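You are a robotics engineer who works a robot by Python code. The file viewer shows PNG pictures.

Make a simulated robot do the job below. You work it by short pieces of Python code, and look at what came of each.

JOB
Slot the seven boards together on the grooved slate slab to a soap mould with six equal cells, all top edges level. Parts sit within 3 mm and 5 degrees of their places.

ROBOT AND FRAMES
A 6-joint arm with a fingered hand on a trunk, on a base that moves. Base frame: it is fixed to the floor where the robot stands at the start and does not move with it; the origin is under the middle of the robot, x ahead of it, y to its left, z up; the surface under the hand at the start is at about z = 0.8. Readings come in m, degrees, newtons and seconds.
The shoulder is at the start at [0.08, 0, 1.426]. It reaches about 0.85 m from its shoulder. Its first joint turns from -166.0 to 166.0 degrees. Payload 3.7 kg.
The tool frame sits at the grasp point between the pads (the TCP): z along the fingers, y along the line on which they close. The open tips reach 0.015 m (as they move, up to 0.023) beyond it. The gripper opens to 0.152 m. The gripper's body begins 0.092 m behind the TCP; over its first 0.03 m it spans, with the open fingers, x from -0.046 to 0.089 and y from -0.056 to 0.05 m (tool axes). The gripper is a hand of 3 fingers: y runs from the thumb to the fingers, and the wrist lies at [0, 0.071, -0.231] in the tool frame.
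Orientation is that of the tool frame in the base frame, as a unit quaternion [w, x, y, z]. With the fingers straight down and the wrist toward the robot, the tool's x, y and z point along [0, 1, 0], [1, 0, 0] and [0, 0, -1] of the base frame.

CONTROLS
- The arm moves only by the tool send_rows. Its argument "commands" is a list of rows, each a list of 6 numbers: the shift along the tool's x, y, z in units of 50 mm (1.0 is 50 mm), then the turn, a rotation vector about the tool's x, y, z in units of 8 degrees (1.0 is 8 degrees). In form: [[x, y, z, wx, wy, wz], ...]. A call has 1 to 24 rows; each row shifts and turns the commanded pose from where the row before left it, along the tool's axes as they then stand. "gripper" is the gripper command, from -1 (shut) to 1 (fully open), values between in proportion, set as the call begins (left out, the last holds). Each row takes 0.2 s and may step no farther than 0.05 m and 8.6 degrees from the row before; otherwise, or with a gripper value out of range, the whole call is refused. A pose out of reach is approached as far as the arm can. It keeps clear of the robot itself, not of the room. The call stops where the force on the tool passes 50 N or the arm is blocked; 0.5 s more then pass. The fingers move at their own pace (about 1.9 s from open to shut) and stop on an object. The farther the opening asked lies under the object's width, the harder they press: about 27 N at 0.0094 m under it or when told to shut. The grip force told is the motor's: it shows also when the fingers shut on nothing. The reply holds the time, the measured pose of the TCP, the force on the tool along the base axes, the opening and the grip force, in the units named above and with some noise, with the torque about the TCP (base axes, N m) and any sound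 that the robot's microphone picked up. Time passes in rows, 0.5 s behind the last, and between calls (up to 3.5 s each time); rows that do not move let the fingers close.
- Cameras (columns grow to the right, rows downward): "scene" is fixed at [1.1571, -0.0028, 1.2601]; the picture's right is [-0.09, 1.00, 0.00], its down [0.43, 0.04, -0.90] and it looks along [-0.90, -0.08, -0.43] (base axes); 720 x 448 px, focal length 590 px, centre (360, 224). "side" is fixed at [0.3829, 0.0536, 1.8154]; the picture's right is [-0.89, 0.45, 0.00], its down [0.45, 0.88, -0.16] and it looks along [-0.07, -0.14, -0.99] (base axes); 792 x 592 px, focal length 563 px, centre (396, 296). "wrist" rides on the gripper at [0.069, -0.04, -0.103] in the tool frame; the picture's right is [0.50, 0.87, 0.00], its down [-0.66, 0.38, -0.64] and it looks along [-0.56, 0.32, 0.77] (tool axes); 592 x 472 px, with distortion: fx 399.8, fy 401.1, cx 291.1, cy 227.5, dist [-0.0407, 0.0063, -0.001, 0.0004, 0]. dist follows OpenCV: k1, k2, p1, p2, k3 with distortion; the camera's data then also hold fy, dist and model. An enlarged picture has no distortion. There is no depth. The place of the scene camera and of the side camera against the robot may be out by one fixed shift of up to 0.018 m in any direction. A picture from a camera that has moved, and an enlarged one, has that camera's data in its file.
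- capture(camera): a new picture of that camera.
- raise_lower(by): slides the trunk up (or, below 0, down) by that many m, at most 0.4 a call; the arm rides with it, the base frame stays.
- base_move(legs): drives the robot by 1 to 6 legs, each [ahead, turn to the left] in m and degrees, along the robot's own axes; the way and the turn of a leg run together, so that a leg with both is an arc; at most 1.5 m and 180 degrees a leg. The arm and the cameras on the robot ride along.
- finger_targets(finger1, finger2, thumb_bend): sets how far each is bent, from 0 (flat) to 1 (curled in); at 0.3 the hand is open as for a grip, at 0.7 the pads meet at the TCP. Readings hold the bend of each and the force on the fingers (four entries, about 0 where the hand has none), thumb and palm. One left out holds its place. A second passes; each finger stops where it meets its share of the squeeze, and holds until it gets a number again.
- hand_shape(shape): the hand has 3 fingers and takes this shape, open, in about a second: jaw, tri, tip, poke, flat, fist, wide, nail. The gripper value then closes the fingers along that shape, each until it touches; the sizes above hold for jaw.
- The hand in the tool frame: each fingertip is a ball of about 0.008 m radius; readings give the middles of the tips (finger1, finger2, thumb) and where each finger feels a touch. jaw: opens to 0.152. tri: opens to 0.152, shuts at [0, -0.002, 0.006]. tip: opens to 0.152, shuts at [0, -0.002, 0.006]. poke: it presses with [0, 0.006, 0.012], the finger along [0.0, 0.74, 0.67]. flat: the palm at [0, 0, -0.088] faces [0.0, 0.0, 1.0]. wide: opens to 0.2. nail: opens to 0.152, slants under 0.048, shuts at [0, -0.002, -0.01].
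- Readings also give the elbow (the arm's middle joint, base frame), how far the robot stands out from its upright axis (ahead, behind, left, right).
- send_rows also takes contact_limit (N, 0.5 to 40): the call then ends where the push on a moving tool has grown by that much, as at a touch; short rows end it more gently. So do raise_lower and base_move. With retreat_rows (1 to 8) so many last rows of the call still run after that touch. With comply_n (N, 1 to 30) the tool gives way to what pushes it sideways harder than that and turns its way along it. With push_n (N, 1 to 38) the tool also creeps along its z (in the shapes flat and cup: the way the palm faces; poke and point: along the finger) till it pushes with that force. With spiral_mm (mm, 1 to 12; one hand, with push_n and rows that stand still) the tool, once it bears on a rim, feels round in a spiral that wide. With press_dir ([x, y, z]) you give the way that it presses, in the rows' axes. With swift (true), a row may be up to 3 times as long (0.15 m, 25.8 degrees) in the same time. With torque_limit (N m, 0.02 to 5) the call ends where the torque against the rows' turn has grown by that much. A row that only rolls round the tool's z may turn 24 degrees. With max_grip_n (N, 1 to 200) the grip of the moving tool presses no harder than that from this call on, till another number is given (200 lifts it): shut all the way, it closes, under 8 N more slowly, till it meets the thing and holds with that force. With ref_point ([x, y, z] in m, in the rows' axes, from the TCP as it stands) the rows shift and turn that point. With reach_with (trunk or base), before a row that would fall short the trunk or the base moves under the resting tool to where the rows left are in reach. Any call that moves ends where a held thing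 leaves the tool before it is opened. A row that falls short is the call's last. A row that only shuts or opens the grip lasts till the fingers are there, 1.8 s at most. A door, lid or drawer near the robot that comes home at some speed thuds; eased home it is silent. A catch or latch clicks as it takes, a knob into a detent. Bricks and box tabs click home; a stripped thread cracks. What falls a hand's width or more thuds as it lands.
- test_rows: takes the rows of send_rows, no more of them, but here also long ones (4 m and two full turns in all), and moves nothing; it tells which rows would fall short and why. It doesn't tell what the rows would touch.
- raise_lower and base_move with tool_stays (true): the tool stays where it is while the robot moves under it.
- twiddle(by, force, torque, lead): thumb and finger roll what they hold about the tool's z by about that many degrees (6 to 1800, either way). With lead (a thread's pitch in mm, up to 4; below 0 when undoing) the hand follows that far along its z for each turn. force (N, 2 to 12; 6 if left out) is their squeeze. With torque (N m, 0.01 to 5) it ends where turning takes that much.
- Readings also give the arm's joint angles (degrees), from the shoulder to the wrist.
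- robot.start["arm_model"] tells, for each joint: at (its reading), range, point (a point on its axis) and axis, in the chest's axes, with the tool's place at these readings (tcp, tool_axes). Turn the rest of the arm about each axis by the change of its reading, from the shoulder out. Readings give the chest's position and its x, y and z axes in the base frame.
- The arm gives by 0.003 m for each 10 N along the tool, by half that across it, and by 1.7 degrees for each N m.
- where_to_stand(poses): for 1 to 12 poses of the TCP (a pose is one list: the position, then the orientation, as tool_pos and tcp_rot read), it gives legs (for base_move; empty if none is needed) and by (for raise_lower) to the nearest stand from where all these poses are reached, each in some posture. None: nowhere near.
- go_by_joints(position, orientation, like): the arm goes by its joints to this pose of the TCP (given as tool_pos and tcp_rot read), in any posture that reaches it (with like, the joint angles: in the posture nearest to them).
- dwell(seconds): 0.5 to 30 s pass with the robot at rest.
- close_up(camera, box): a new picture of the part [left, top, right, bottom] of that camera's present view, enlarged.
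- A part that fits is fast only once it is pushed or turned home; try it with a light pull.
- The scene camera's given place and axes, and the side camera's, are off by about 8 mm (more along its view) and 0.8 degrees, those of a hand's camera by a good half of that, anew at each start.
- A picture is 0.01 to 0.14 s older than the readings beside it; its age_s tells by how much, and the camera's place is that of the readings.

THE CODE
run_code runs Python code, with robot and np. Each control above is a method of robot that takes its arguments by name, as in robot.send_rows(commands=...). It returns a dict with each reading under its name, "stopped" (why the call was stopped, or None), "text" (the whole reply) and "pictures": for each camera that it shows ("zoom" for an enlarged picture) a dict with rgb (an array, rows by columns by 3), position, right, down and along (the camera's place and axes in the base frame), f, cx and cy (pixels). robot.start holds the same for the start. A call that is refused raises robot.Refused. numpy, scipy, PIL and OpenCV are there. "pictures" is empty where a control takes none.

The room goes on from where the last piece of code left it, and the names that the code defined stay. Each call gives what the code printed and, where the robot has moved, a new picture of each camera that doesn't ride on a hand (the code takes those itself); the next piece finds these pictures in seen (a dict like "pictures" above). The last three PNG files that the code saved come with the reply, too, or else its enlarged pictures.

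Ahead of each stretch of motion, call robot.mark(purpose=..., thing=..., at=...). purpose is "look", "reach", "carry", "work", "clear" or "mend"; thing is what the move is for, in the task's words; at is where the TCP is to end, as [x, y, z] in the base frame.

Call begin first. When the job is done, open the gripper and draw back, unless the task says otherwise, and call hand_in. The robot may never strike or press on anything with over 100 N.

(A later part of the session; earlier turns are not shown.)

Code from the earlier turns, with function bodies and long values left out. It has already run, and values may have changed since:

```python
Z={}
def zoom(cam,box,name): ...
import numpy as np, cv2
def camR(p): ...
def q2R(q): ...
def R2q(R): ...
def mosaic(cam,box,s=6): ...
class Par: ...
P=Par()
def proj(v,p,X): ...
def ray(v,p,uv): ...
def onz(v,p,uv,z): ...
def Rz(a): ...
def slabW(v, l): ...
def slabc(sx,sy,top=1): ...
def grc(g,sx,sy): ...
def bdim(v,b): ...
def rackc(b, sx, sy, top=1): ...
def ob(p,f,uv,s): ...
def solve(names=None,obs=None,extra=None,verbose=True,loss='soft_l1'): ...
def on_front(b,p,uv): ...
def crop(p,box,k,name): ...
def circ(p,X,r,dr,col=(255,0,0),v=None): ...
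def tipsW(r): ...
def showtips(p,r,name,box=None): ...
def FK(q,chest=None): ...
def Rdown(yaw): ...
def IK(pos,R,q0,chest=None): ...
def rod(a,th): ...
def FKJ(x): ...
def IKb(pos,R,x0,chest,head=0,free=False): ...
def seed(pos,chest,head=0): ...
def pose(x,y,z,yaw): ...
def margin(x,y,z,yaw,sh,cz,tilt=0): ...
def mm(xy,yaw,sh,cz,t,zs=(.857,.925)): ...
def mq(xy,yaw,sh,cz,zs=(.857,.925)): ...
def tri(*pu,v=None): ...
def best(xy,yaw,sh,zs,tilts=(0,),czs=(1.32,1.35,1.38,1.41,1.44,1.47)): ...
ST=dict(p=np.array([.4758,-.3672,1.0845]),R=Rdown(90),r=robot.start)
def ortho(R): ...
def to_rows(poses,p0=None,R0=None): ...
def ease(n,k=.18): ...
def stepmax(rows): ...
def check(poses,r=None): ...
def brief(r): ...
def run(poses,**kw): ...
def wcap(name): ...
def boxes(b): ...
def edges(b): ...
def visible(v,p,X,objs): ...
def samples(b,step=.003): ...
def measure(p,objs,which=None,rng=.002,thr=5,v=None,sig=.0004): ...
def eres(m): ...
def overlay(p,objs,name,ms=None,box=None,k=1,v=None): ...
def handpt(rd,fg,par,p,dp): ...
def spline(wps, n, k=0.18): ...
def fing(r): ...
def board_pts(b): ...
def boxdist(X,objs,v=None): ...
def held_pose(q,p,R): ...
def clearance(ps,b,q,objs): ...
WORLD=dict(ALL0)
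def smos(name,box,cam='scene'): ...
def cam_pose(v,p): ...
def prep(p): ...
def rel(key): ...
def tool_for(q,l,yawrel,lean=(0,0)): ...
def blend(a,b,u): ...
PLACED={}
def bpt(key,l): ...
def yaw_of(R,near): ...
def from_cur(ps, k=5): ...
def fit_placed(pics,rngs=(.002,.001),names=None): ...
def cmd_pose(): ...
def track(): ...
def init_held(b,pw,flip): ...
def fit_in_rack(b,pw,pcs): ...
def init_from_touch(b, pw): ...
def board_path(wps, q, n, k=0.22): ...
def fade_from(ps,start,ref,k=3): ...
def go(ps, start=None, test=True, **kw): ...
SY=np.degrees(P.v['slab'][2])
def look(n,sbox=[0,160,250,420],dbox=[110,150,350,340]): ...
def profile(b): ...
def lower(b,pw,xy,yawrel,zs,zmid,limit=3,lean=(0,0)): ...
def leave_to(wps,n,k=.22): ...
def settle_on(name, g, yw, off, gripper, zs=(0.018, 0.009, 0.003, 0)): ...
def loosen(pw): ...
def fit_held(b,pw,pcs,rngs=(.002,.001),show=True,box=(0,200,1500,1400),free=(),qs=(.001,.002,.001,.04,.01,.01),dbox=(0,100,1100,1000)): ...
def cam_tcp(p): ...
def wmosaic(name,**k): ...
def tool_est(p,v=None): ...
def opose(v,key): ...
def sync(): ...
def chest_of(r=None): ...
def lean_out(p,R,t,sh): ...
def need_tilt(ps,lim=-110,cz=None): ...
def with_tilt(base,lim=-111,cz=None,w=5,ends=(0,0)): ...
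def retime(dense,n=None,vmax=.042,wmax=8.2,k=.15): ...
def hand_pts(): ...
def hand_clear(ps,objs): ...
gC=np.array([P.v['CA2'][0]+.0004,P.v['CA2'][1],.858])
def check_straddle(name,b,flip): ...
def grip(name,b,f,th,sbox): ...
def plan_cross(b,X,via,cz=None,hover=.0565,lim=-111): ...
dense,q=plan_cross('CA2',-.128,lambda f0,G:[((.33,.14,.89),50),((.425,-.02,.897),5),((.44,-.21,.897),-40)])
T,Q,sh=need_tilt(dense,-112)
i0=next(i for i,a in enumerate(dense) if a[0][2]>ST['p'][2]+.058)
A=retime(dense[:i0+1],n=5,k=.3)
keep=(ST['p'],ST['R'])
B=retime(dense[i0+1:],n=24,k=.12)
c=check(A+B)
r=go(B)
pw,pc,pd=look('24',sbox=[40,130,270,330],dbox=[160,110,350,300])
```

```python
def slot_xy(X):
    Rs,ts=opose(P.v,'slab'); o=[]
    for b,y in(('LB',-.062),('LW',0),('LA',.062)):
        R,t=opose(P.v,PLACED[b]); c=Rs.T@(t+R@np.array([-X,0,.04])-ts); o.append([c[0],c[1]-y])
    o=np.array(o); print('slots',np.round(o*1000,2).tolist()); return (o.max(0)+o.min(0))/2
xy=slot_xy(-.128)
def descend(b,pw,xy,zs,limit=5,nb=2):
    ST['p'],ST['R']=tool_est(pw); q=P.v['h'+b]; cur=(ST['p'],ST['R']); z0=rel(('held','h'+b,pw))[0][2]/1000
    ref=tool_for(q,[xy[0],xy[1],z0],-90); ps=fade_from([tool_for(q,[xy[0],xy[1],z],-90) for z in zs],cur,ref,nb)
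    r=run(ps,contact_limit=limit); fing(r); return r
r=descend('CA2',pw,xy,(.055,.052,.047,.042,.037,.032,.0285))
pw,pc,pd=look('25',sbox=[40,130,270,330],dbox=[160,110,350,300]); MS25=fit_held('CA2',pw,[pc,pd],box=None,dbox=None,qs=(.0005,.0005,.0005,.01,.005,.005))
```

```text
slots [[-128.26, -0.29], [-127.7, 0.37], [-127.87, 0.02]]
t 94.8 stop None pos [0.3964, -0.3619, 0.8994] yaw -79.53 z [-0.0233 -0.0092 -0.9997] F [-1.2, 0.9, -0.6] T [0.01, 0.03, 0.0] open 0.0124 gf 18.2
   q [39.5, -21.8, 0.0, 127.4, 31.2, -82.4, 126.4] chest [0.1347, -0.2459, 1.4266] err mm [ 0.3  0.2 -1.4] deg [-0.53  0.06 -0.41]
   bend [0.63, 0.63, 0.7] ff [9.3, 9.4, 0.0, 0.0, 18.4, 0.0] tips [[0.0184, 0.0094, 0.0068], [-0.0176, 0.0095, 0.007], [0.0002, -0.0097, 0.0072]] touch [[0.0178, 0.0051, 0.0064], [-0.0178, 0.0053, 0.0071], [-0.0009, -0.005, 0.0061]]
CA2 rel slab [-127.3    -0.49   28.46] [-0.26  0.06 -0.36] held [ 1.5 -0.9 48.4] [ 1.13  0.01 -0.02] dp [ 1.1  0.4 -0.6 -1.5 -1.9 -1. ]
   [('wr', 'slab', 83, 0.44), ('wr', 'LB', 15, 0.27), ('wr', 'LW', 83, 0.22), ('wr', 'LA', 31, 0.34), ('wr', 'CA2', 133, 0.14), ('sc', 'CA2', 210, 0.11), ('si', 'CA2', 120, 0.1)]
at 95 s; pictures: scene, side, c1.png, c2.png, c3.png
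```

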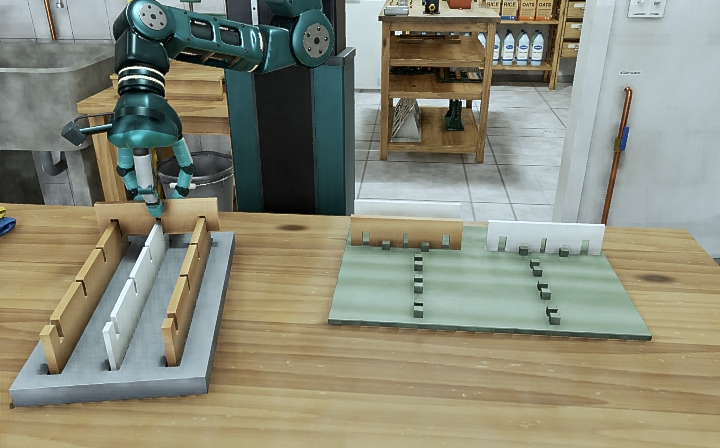

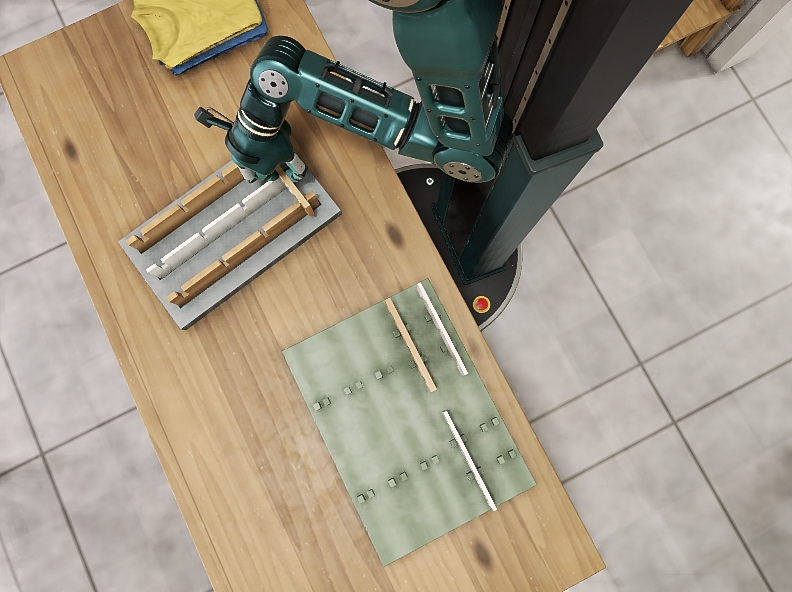

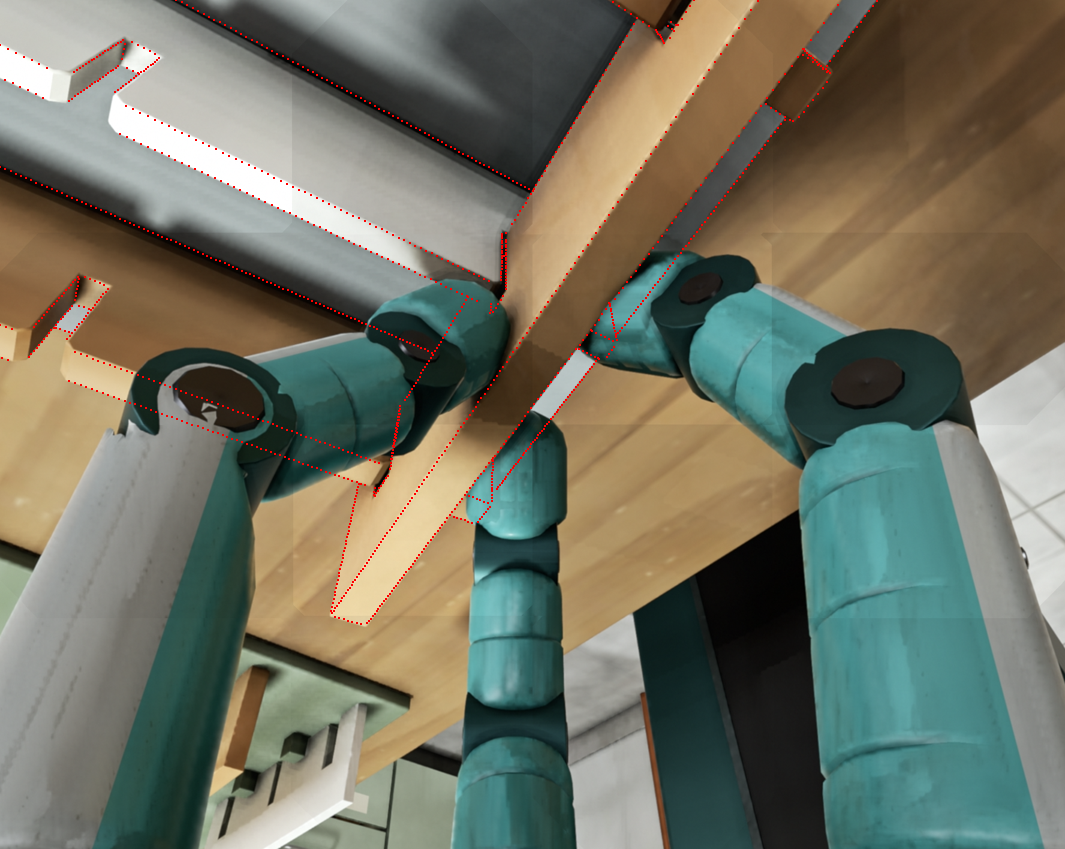

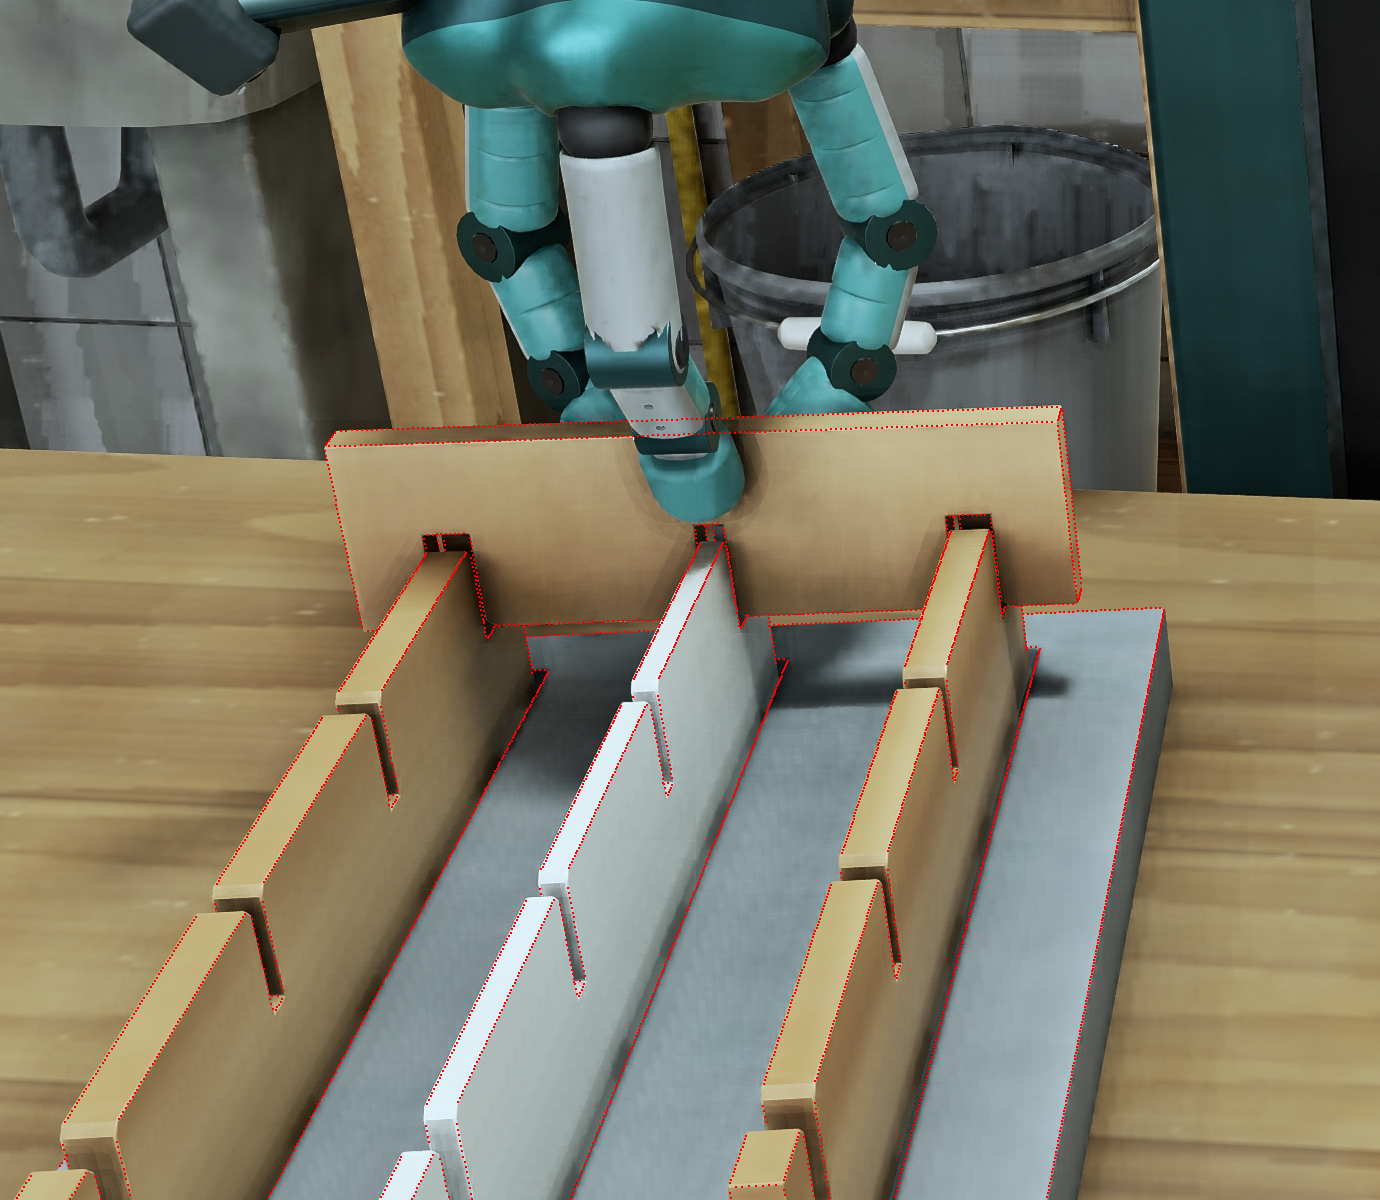

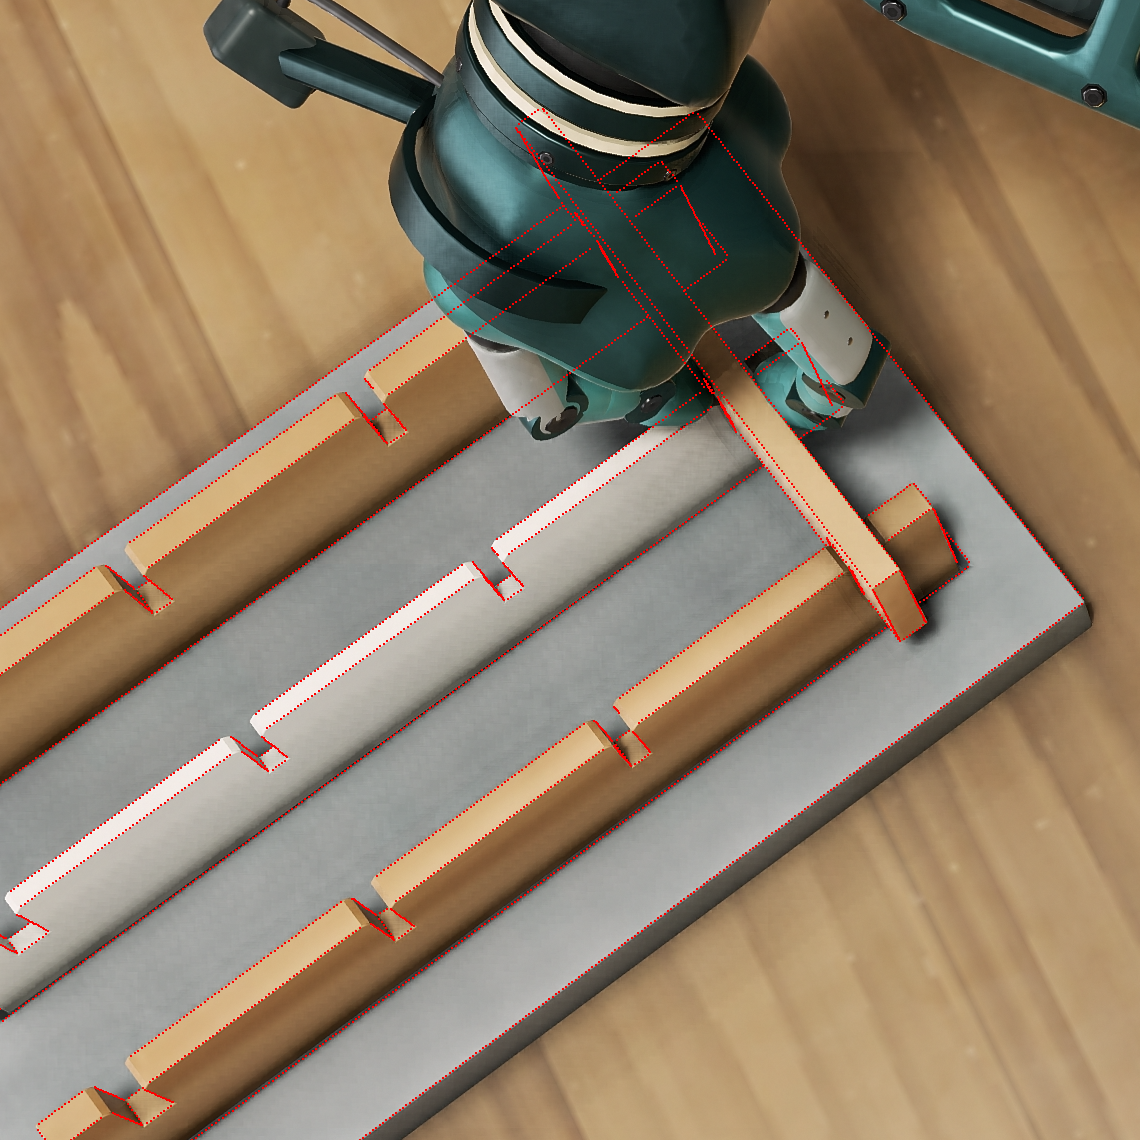

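```python
r=descend('CA2',pw,xy,(.0275,.0255,.023,.0205,.019,.018),limit=4)
pw,pc,pd=look('26',sbox=[40,130,270,330],dbox=[160,110,350,300]); MS26=fit_held('CA2',pw,[pc,pd],box=(200,250,1200,900),dbox=(500,200,1140,800),qs=(.0005,.0005,.0005,.01,.005,.005))
```

```text
t 96.2 stop None pos [0.3958, -0.3629, 0.8899] yaw -79.04 z [-0.0241 -0.0009 -0.9997] F [-0.1, -0.8, 0.5] T [0.0, -0.04, -0.02] open 0.0124 gf 19.2
   q [40.3, -21.8, 0.0, 125.2, 32.1, -81.5, 124.4] chest [0.1348, -0.246, 1.4266] err mm [-0.3 -0.9 -0.6] deg [0.16 0.27 0.02]
   bend [0.63, 0.63, 0.7] ff [9.6, 9.4, 0.1, 0.1, 19.5, 0.1] tips [[0.0184, 0.0094, 0.0068], [-0.0176, 0.0095, 0.007], [0.0002, -0.0097, 0.0072]] touch [[0.0173, 0.0045, 0.0073], [-0.0176, 0.0054, 0.0074], [-0.0003, -0.0057, 0.0071]]
CA2 rel slab [-128.02   -0.11   18.38] [0.17 0.04 0.16] held [ 1.6 -0.9 48.3] [ 1.16 -0.02 -0.01] dp [ 0.2  0.3  0.8 -1.1 -0.9 -1.1]
   [('wr', 'slab', 77, 0.44), ('wr', 'LB', 25, 0.27), ('wr', 'LW', 76, 0.15), ('wr', 'LA', 34, 0.28), ('wr', 'CA2', 125, 0.15), ('sc', 'CA2', 185, 0.15), ('si', 'CA2', 120, 0.14)]
at 96 s; pictures: scene, side, c1.png, c2.png, c3.png
```

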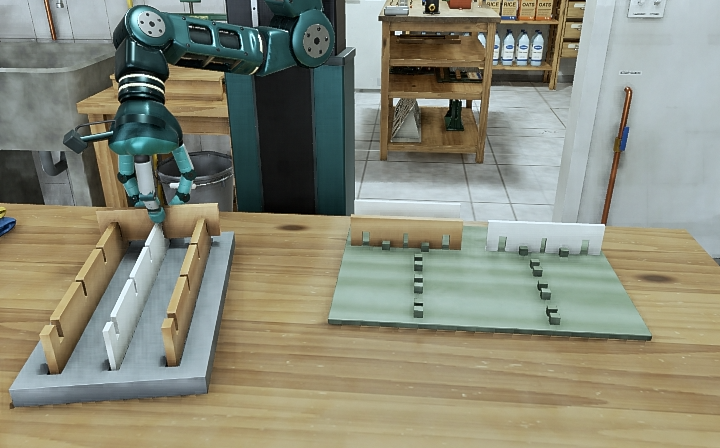

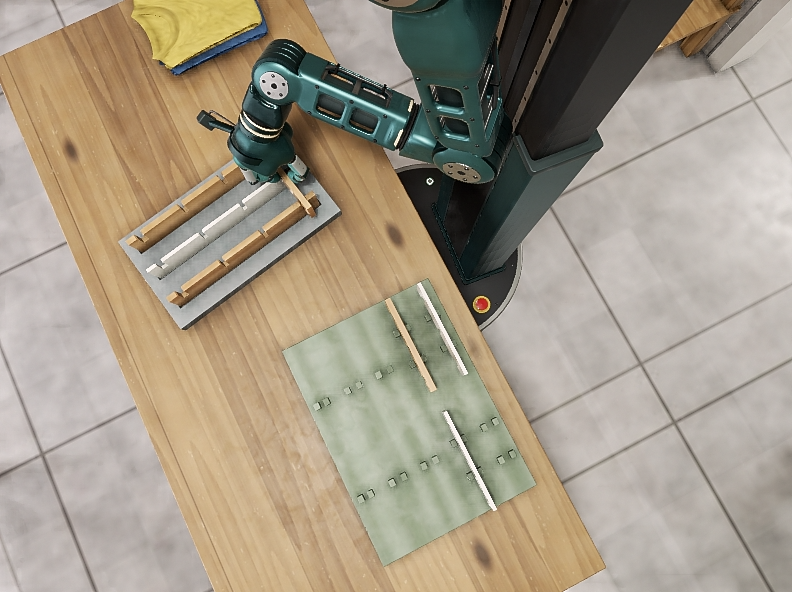

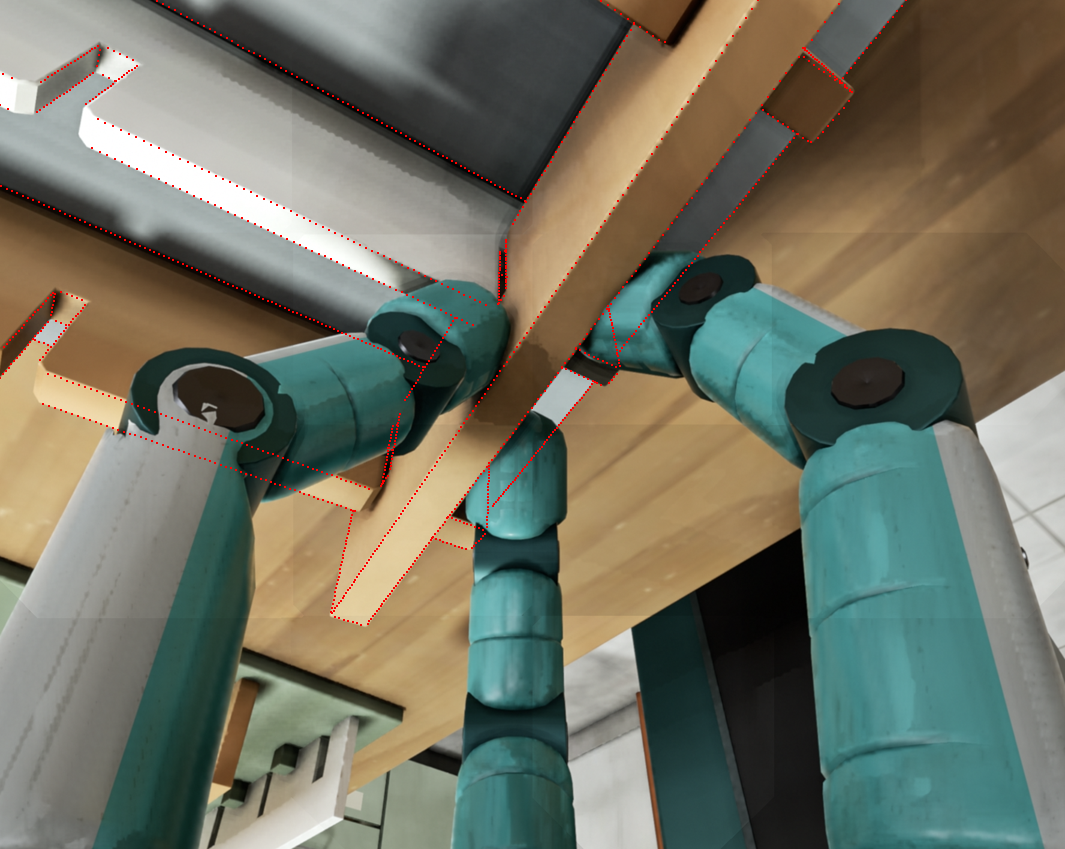

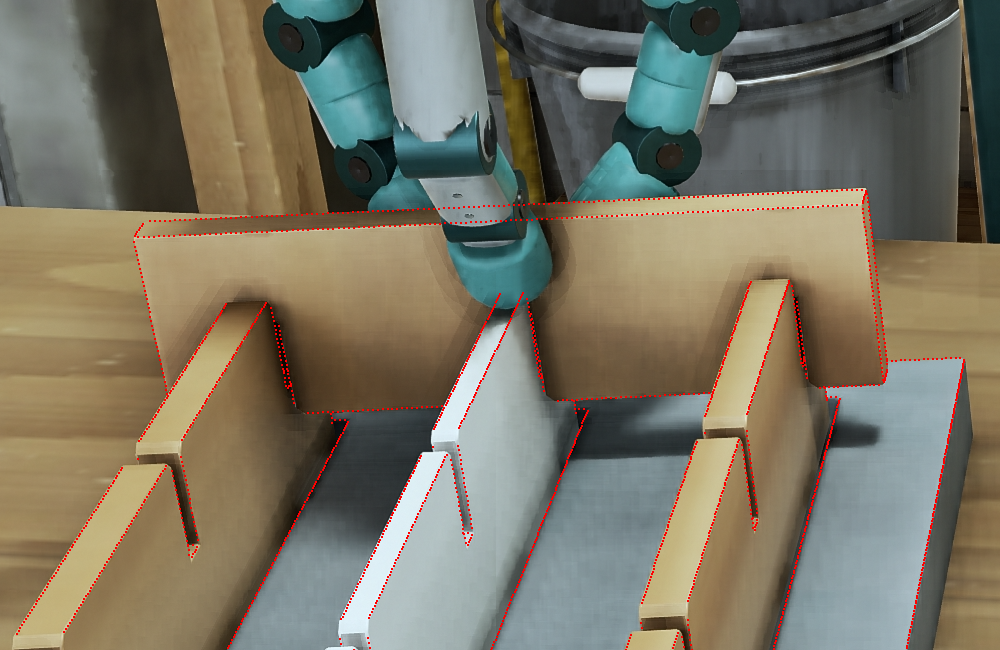

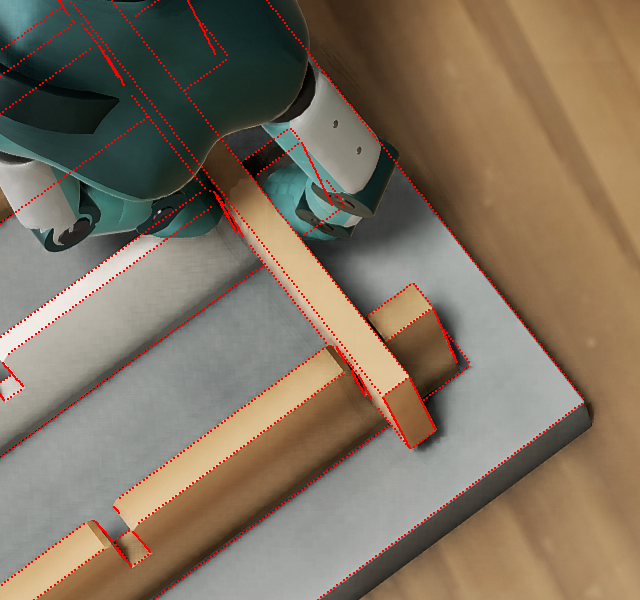

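```python
robot.mark(purpose='clear',thing='first wooden cross board',at=ST['p'].tolist())
r=robot.finger_targets(finger1=.61,finger2=.61,thumb_bend=.665); ST['r']=r; brief(r); fing(r); print([l for l in r['text'].split('\n') if 'sound' in l or 'hear' in l])
P.add('pCA2',[-.128,0,.0005,0,0,-np.pi/2],[.002,.002,.003,.05,.05,.02]); PLACED['CA2']='pCA2'; WORLD['CA2']='pCA2'
pw,pc,pd=look('27',sbox=[40,130,270,330],dbox=[160,110,350,300]); fit_placed([pc,pd],names=['CA2']); O=dict(slab='slab',**PLACED); overlay(pc,O,'c2',box=(200,250,1200,900)); overlay(pw,O,'c1',k=.6)
```

```text
t 97.3 stop None pos [0.3958, -0.3629, 0.89] yaw -79.04 z [-0.0241 -0.0009 -0.9997] F [0.3, 0.1, 0.5] T [-0.01, 0.01, 0.01] open 0.0221 gf 0.0
   q [40.3, -21.8, 0.0, 125.2, 32.1, -81.5, 124.4] chest [0.1347, -0.2459, 1.4266] err mm [-0.3 -0.9 -0.5] deg [0.16 0.27 0.02]
   bend [0.61, 0.61, 0.65] ff [0.1, 0.1, 0.1, 0.0, 0.1, 0.1] tips [[0.0231, 0.0132, 0.006], [-0.0227, 0.0131, 0.0058], [0.0008, -0.0153, 0.0062]] touch None
[]
   CA2 [-128.69   -0.12    0.71] [-0.08  0.66 -0.15]
   [('sc', 'CA2', 172, 0.27), ('si', 'CA2', 121, 0.33)]
at 97 s; pictures: scene, side, c2.png, c1.png
```

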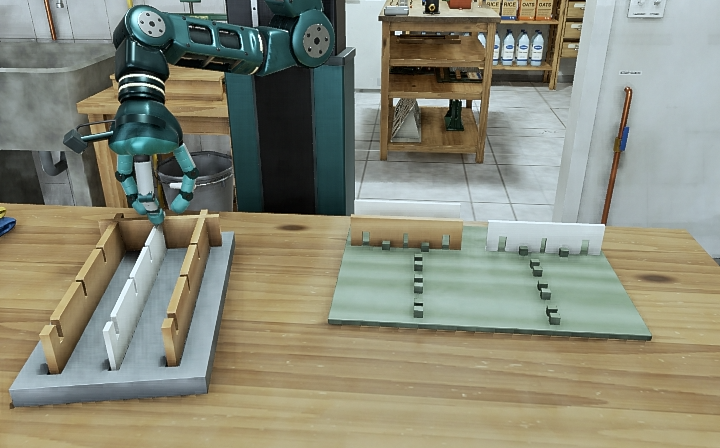

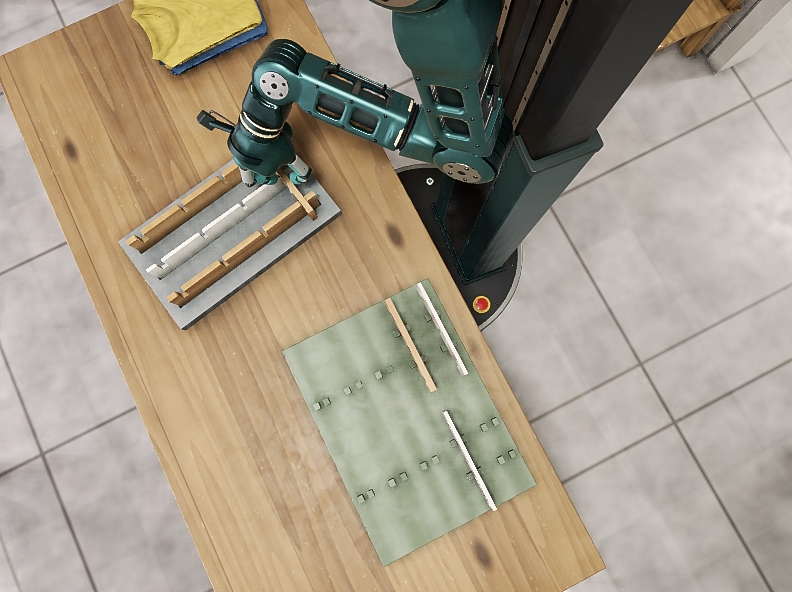

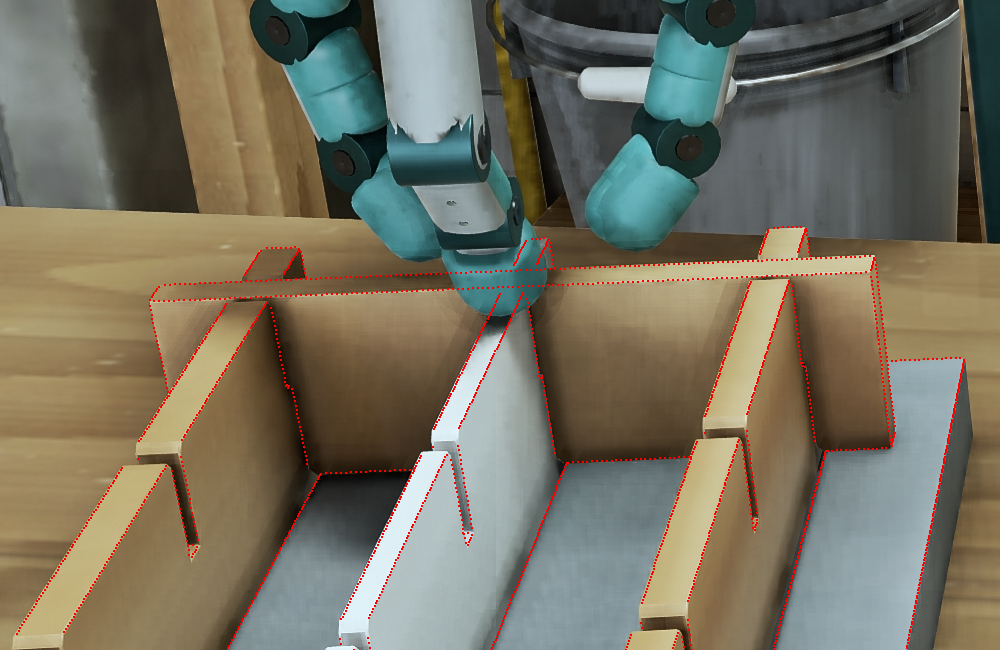

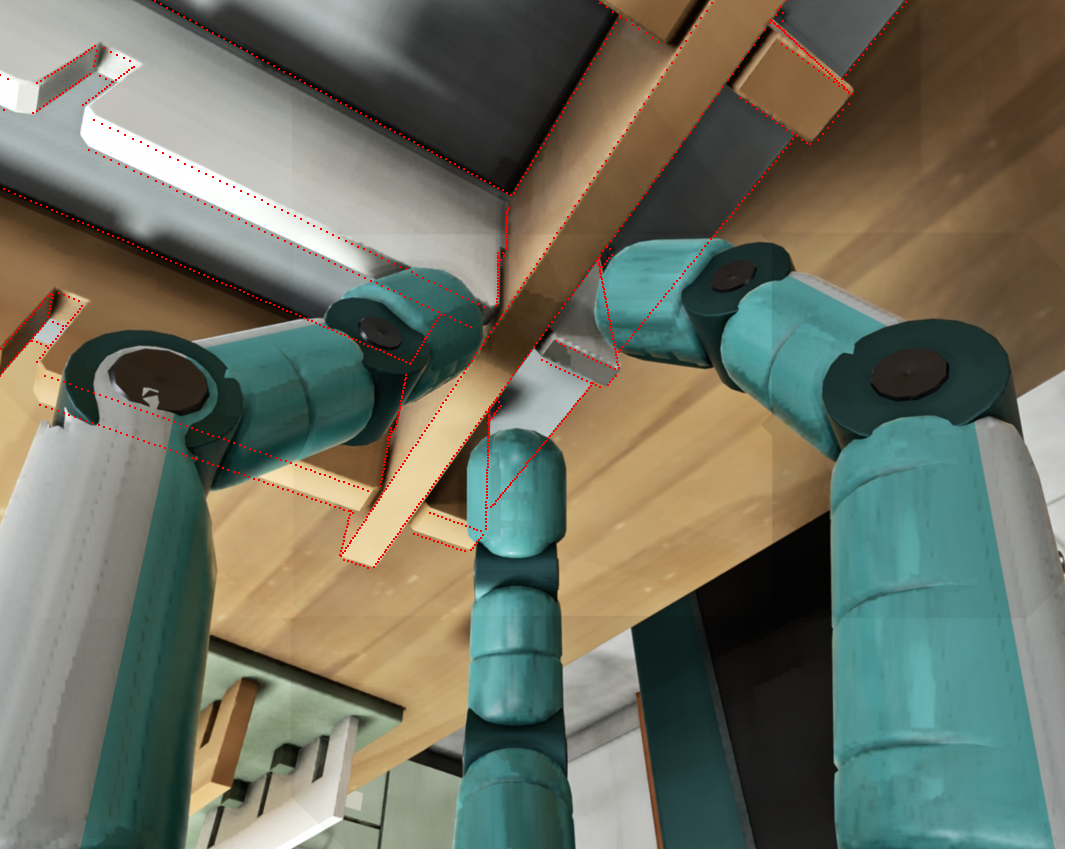

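```python
def back_to(hv,via,lim=-111,cz=None,n=24):
    ST['p'],ST['R']=cmd_pose(); p0=ST['p']; y0=yaw_of(ST['R'],-79)
    base=from_cur(spline([(p0,y0),(p0+[0,0,.014],y0+1),(p0+[0,.02,.028],y0+8)]+via+[(hv+[.01,-.012,.012],84),(hv,90)],80,.001),k=10)
    T,Q,sh=need_tilt(base,lim,cz); print('tilt needed',T.max(),'q range',np.round(Q.min(0)),np.round(Q.max(0)))
    dense=base if T.max()==0 else with_tilt(base,lim,cz,ends=(3,2))[0]
    lift=next(i for i,a in enumerate(dense) if a[0][2]>p0[2]+.009); keep=(ST['p'],ST['R']); first=dense[lift]; ST['p'],ST['R']=first
    ps=[first]+retime(dense[lift+1:],n=n-1,k=.11); ST['p'],ST['R']=keep
    print(stepmax(to_rows(ps)),hand_clear(ps,WORLD)); return ps
gW2=np.array([P.v['CW2'][0]+.0012,P.v['CW2'][1],.858]); hv=gW2+[.003,0,.033]
ps=back_to(hv,[((.44,-.2,.925),-40),((.44,-.02,.925),5),((.38,.14,.915),55)])
print(robot.test_rows(commands=to_rows(ps))['text'])
c=check(ps+[(gW2,Rdown(90))]); print(np.round(c[-3:],1))
print(robot.test_rows(commands=to_rows(ps[1::2]+[(gW2,Rdown(90))]))['text'])
```

```text
tilt needed 0.0 q range [ -73.  -23.   44.   29. -102.   68.] [ 40.  40. 133.  41. -83. 135.]
(np.float64(41.60394545063902), np.float64(8.127821740510338)) [9, 18, 27, 30, 32, 38, 56, 83, 87, 79, 79, 80, 81, 79, 75, 67, 54, 45, 39, 35, 32, 30, 24, 17]
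would fall short: row 4, 5, 6, 7, 8, 9 (row 4: the arm would meet the robot's body; short by 0.018 m and 5.0 degrees; another posture of the arm reaches the last pose; with reach_with the robot looks for a place from which the rows are in reach)
fingertips at the last pose, as now bent (base frame): [[0.348, 0.231, 0.885], [0.348, 0.185, 0.885], [0.319, 0.208, 0.885]]
[[ -72.3   37.5   49.3   37.7 -100.7   71.7    0.     0.3   -0.     1.2]
 [ -73.1   39.7   43.7   36.9  -99.    68.2    0.     0.3   -0.     1.2]
 [ -73.5   44.5   26.2   36.5  -88.7   60.9    0.     0.3   -0.     1.2]]
would fall short: row 2, 3, 4, 5, 6, 7, 8, 9, 10, 11, 12, 13 (row 2: the arm would meet the robot's body; short by 0.018 m and 5.0 degrees; another posture of the arm reaches the last pose; with reach_with the robot looks for a place from which the rows are in reach)
fingertips at the last pose, as now bent (base frame): [[0.345, 0.231, 0.852], [0.345, 0.185, 0.852], [0.316, 0.208, 0.852]]
at 97 s; pictures: scene, side
```

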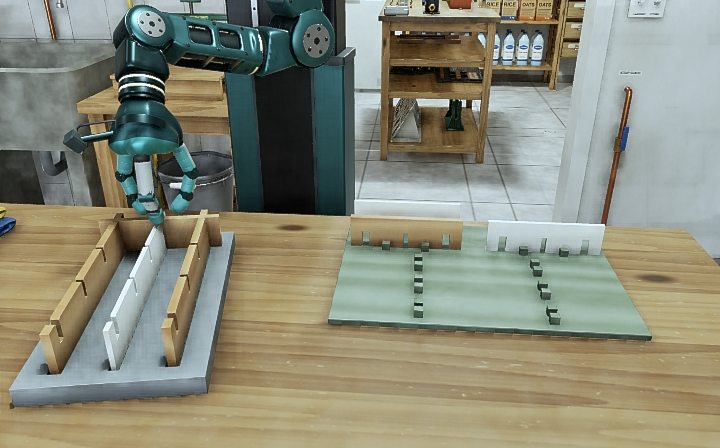

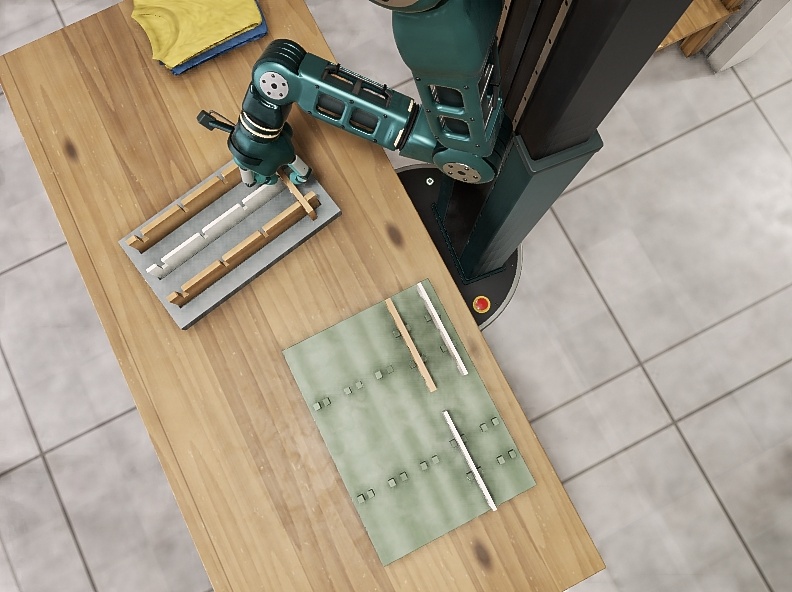

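```python
def back_to(hv,via,lim=-111,cz=None,n=24,out=(.022,.012)):
    ST['p'],ST['R']=cmd_pose(); p0=ST['p']; y0=yaw_of(ST['R'],-79)
    base=from_cur(spline([(p0,y0),(p0+[0,0,.014],y0+1),(p0+[out[0],out[1],.028],y0+8)]+via+[(hv+[.01,-.012,.012],84),(hv,90)],80,.001),k=10)
    T,Q,sh=need_tilt(base,lim,cz); print('tilt needed',T.max(),'q range',np.round(Q.min(0)),np.round(Q.max(0)))
    dense=base if T.max()==0 else with_tilt(base,lim,cz,ends=(3,2))[0]
    lift=next(i for i,a in enumerate(dense) if a[0][2]>p0[2]+.009); keep=(ST['p'],ST['R']); first=dense[lift]; ST['p'],ST['R']=first
    ps=[first]+retime(dense[lift+1:],n=n-1,k=.11); ST['p'],ST['R']=keep
    print(stepmax(to_rows(ps)),hand_clear(ps,WORLD)); return ps
ps=back_to(hv,[((.475,-.22,.922),-40),((.465,-.03,.922),5),((.39,.14,.915),55)])
t=robot.test_rows(commands=to_rows(ps))['text']; print(t)
print(robot.test_rows(commands=to_rows(ps[:10]+ps[11::2]+[(gW2,Rdown(90))]))['text'])
```

```text
tilt needed 0.0 q range [ -73.  -22.   44.   32. -102.   68.] [ 40.  40. 129.  41. -83. 130.]
(np.float64(41.204419584573046), np.float64(8.103286711542827)) [9, 19, 26, 29, 30, 30, 41, 61, 92, 104, 99, 98, 97, 93, 86, 77, 62, 50, 42, 36, 33, 30, 24, 17]
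every row is in reach
fingertips at the last pose, as now bent (base frame): [[0.349, 0.232, 0.885], [0.349, 0.186, 0.885], [0.32, 0.209, 0.885]]
every row is in reach
fingertips at the last pose, as now bent (base frame): [[0.346, 0.231, 0.852], [0.346, 0.185, 0.852], [0.317, 0.208, 0.852]]
at 97 s; pictures: scene, side
```

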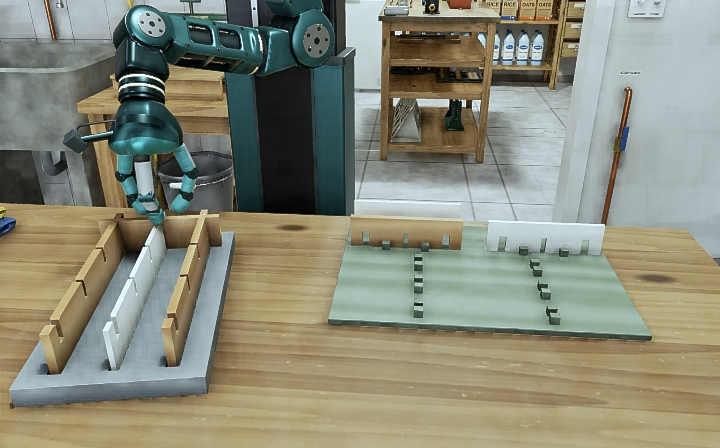

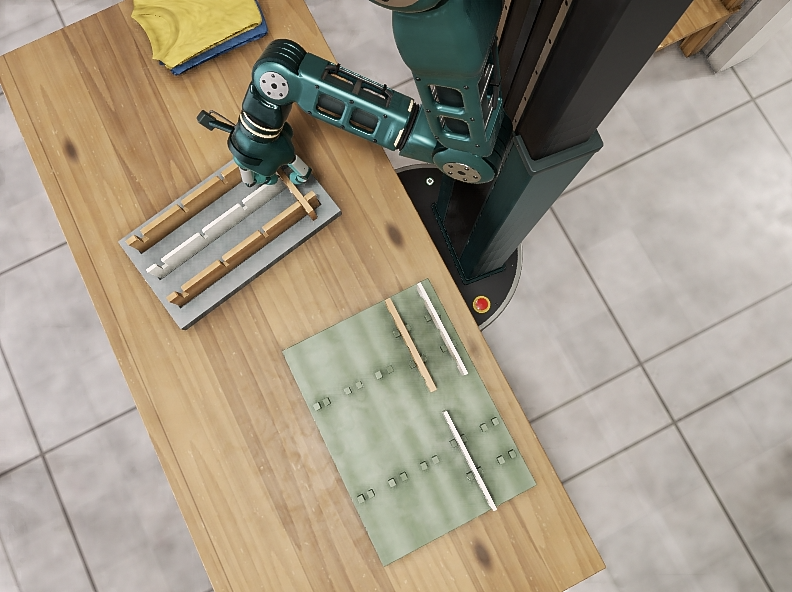

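```python
robot.mark(purpose='reach',thing='first white cross board',at=gW2.tolist())
r=go(ps)
r=settle_on('m28',gW2,np.degrees(P.v['CW2'][2]),[.003,0,0],-.62)
q=check_straddle('m29','CW2',0)
pc=smos('s29',[0,200,250,420]); prep(pc); pd=smos('d29',[110,120,350,340],'side'); prep(pd)
MS29=fit_placed([pc,pd]); overlay(pc,dict(slab='slab',**PLACED),'c2'); overlay(Z['m29'],{k:v for k,v in WORLD.items() if k not in PLACED and k!='slab'},'c1',k=.6)
```

```text
step [41.2  8.1]
t 102.5 stop None pos [0.334, 0.2094, 0.891] yaw 90.16 z [-0.0014  0.0014 -1.    ] F [-0.6, -0.1, 0.0] T [0.06, -0.01, 0.03] open 0.0218 gf 0.1
   q [-73.3, 39.6, 0.0, 44.0, 37.1, -99.1, 68.3] chest [0.136, -0.2452, 1.4267] err mm [-1.9  0.5  0. ] deg [0.08 0.08 0.16]
rms 0.3167372958040261 max 1.7139999841635387
dp_m28 [-0.0003 -0.     -0.0001  0.0003  0.0001 -0.0017] [0.0001 0.0003 0.0003 0.0014 0.0014 0.0009]
step [9.  0.1]
t 104.1 stop None pos [0.3349, 0.2078, 0.8583] yaw 89.84 z [ 0.0014  0.0042 -1.    ] F [0.4, -0.7, -0.2] T [0.01, 0.01, -0.02] open 0.0304 gf 0.0
   q [-73.3, 43.8, 0.0, 28.0, 36.6, -89.4, 61.3] chest [0.1358, -0.2456, 1.4267] err mm [ 2.  -1.1  0.3] deg [ 0.24 -0.08 -0.06]
   bend [0.62, 0.62, 0.62] ff [0.0, 0.0, 0.0, 0.0, 0.0, 0.1] tips [[0.0203, 0.0107, 0.0059], [-0.0205, 0.0104, 0.006], [0.0007, -0.0231, 0.0056]] touch None
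rms 0.31249307607314075 max 1.645225012254548
dp_m29 [-0.0004 -0.0003 -0.     -0.0002 -0.0004 -0.0006] [0.0001 0.0003 0.0003 0.0014 0.0014 0.0009]
init [ 0.6 -2.2 48.2] [-0.08 -0.18  0.06]
   LB [ -0.17 -62.46  -5.09] [-0.57  0.01  0.08]
   LW [ 0.1  -0.12 -5.18] [-0.3   0.02 -0.12]
   LA [ 0.1  61.54 -5.18] [-0.38  0.01 -0.05]
   CA2 [-128.77   -0.12    0.66] [-0.05  0.85 -0.12]
   [('sc', 'LB', 268, 0.29), ('sc', 'LW', 268, 0.23), ('sc', 'LA', 268, 0.3), ('sc', 'CA2', 196, 0.33), ('si', 'LB', 303, 0.34), ('si', 'LW', 296, 0.24), ('si', 'LA', 303, 0.34), ('si', 'CA2', 209, 0.39)]
at 104 s; pictures: scene, side, c2.png, c1.png
```

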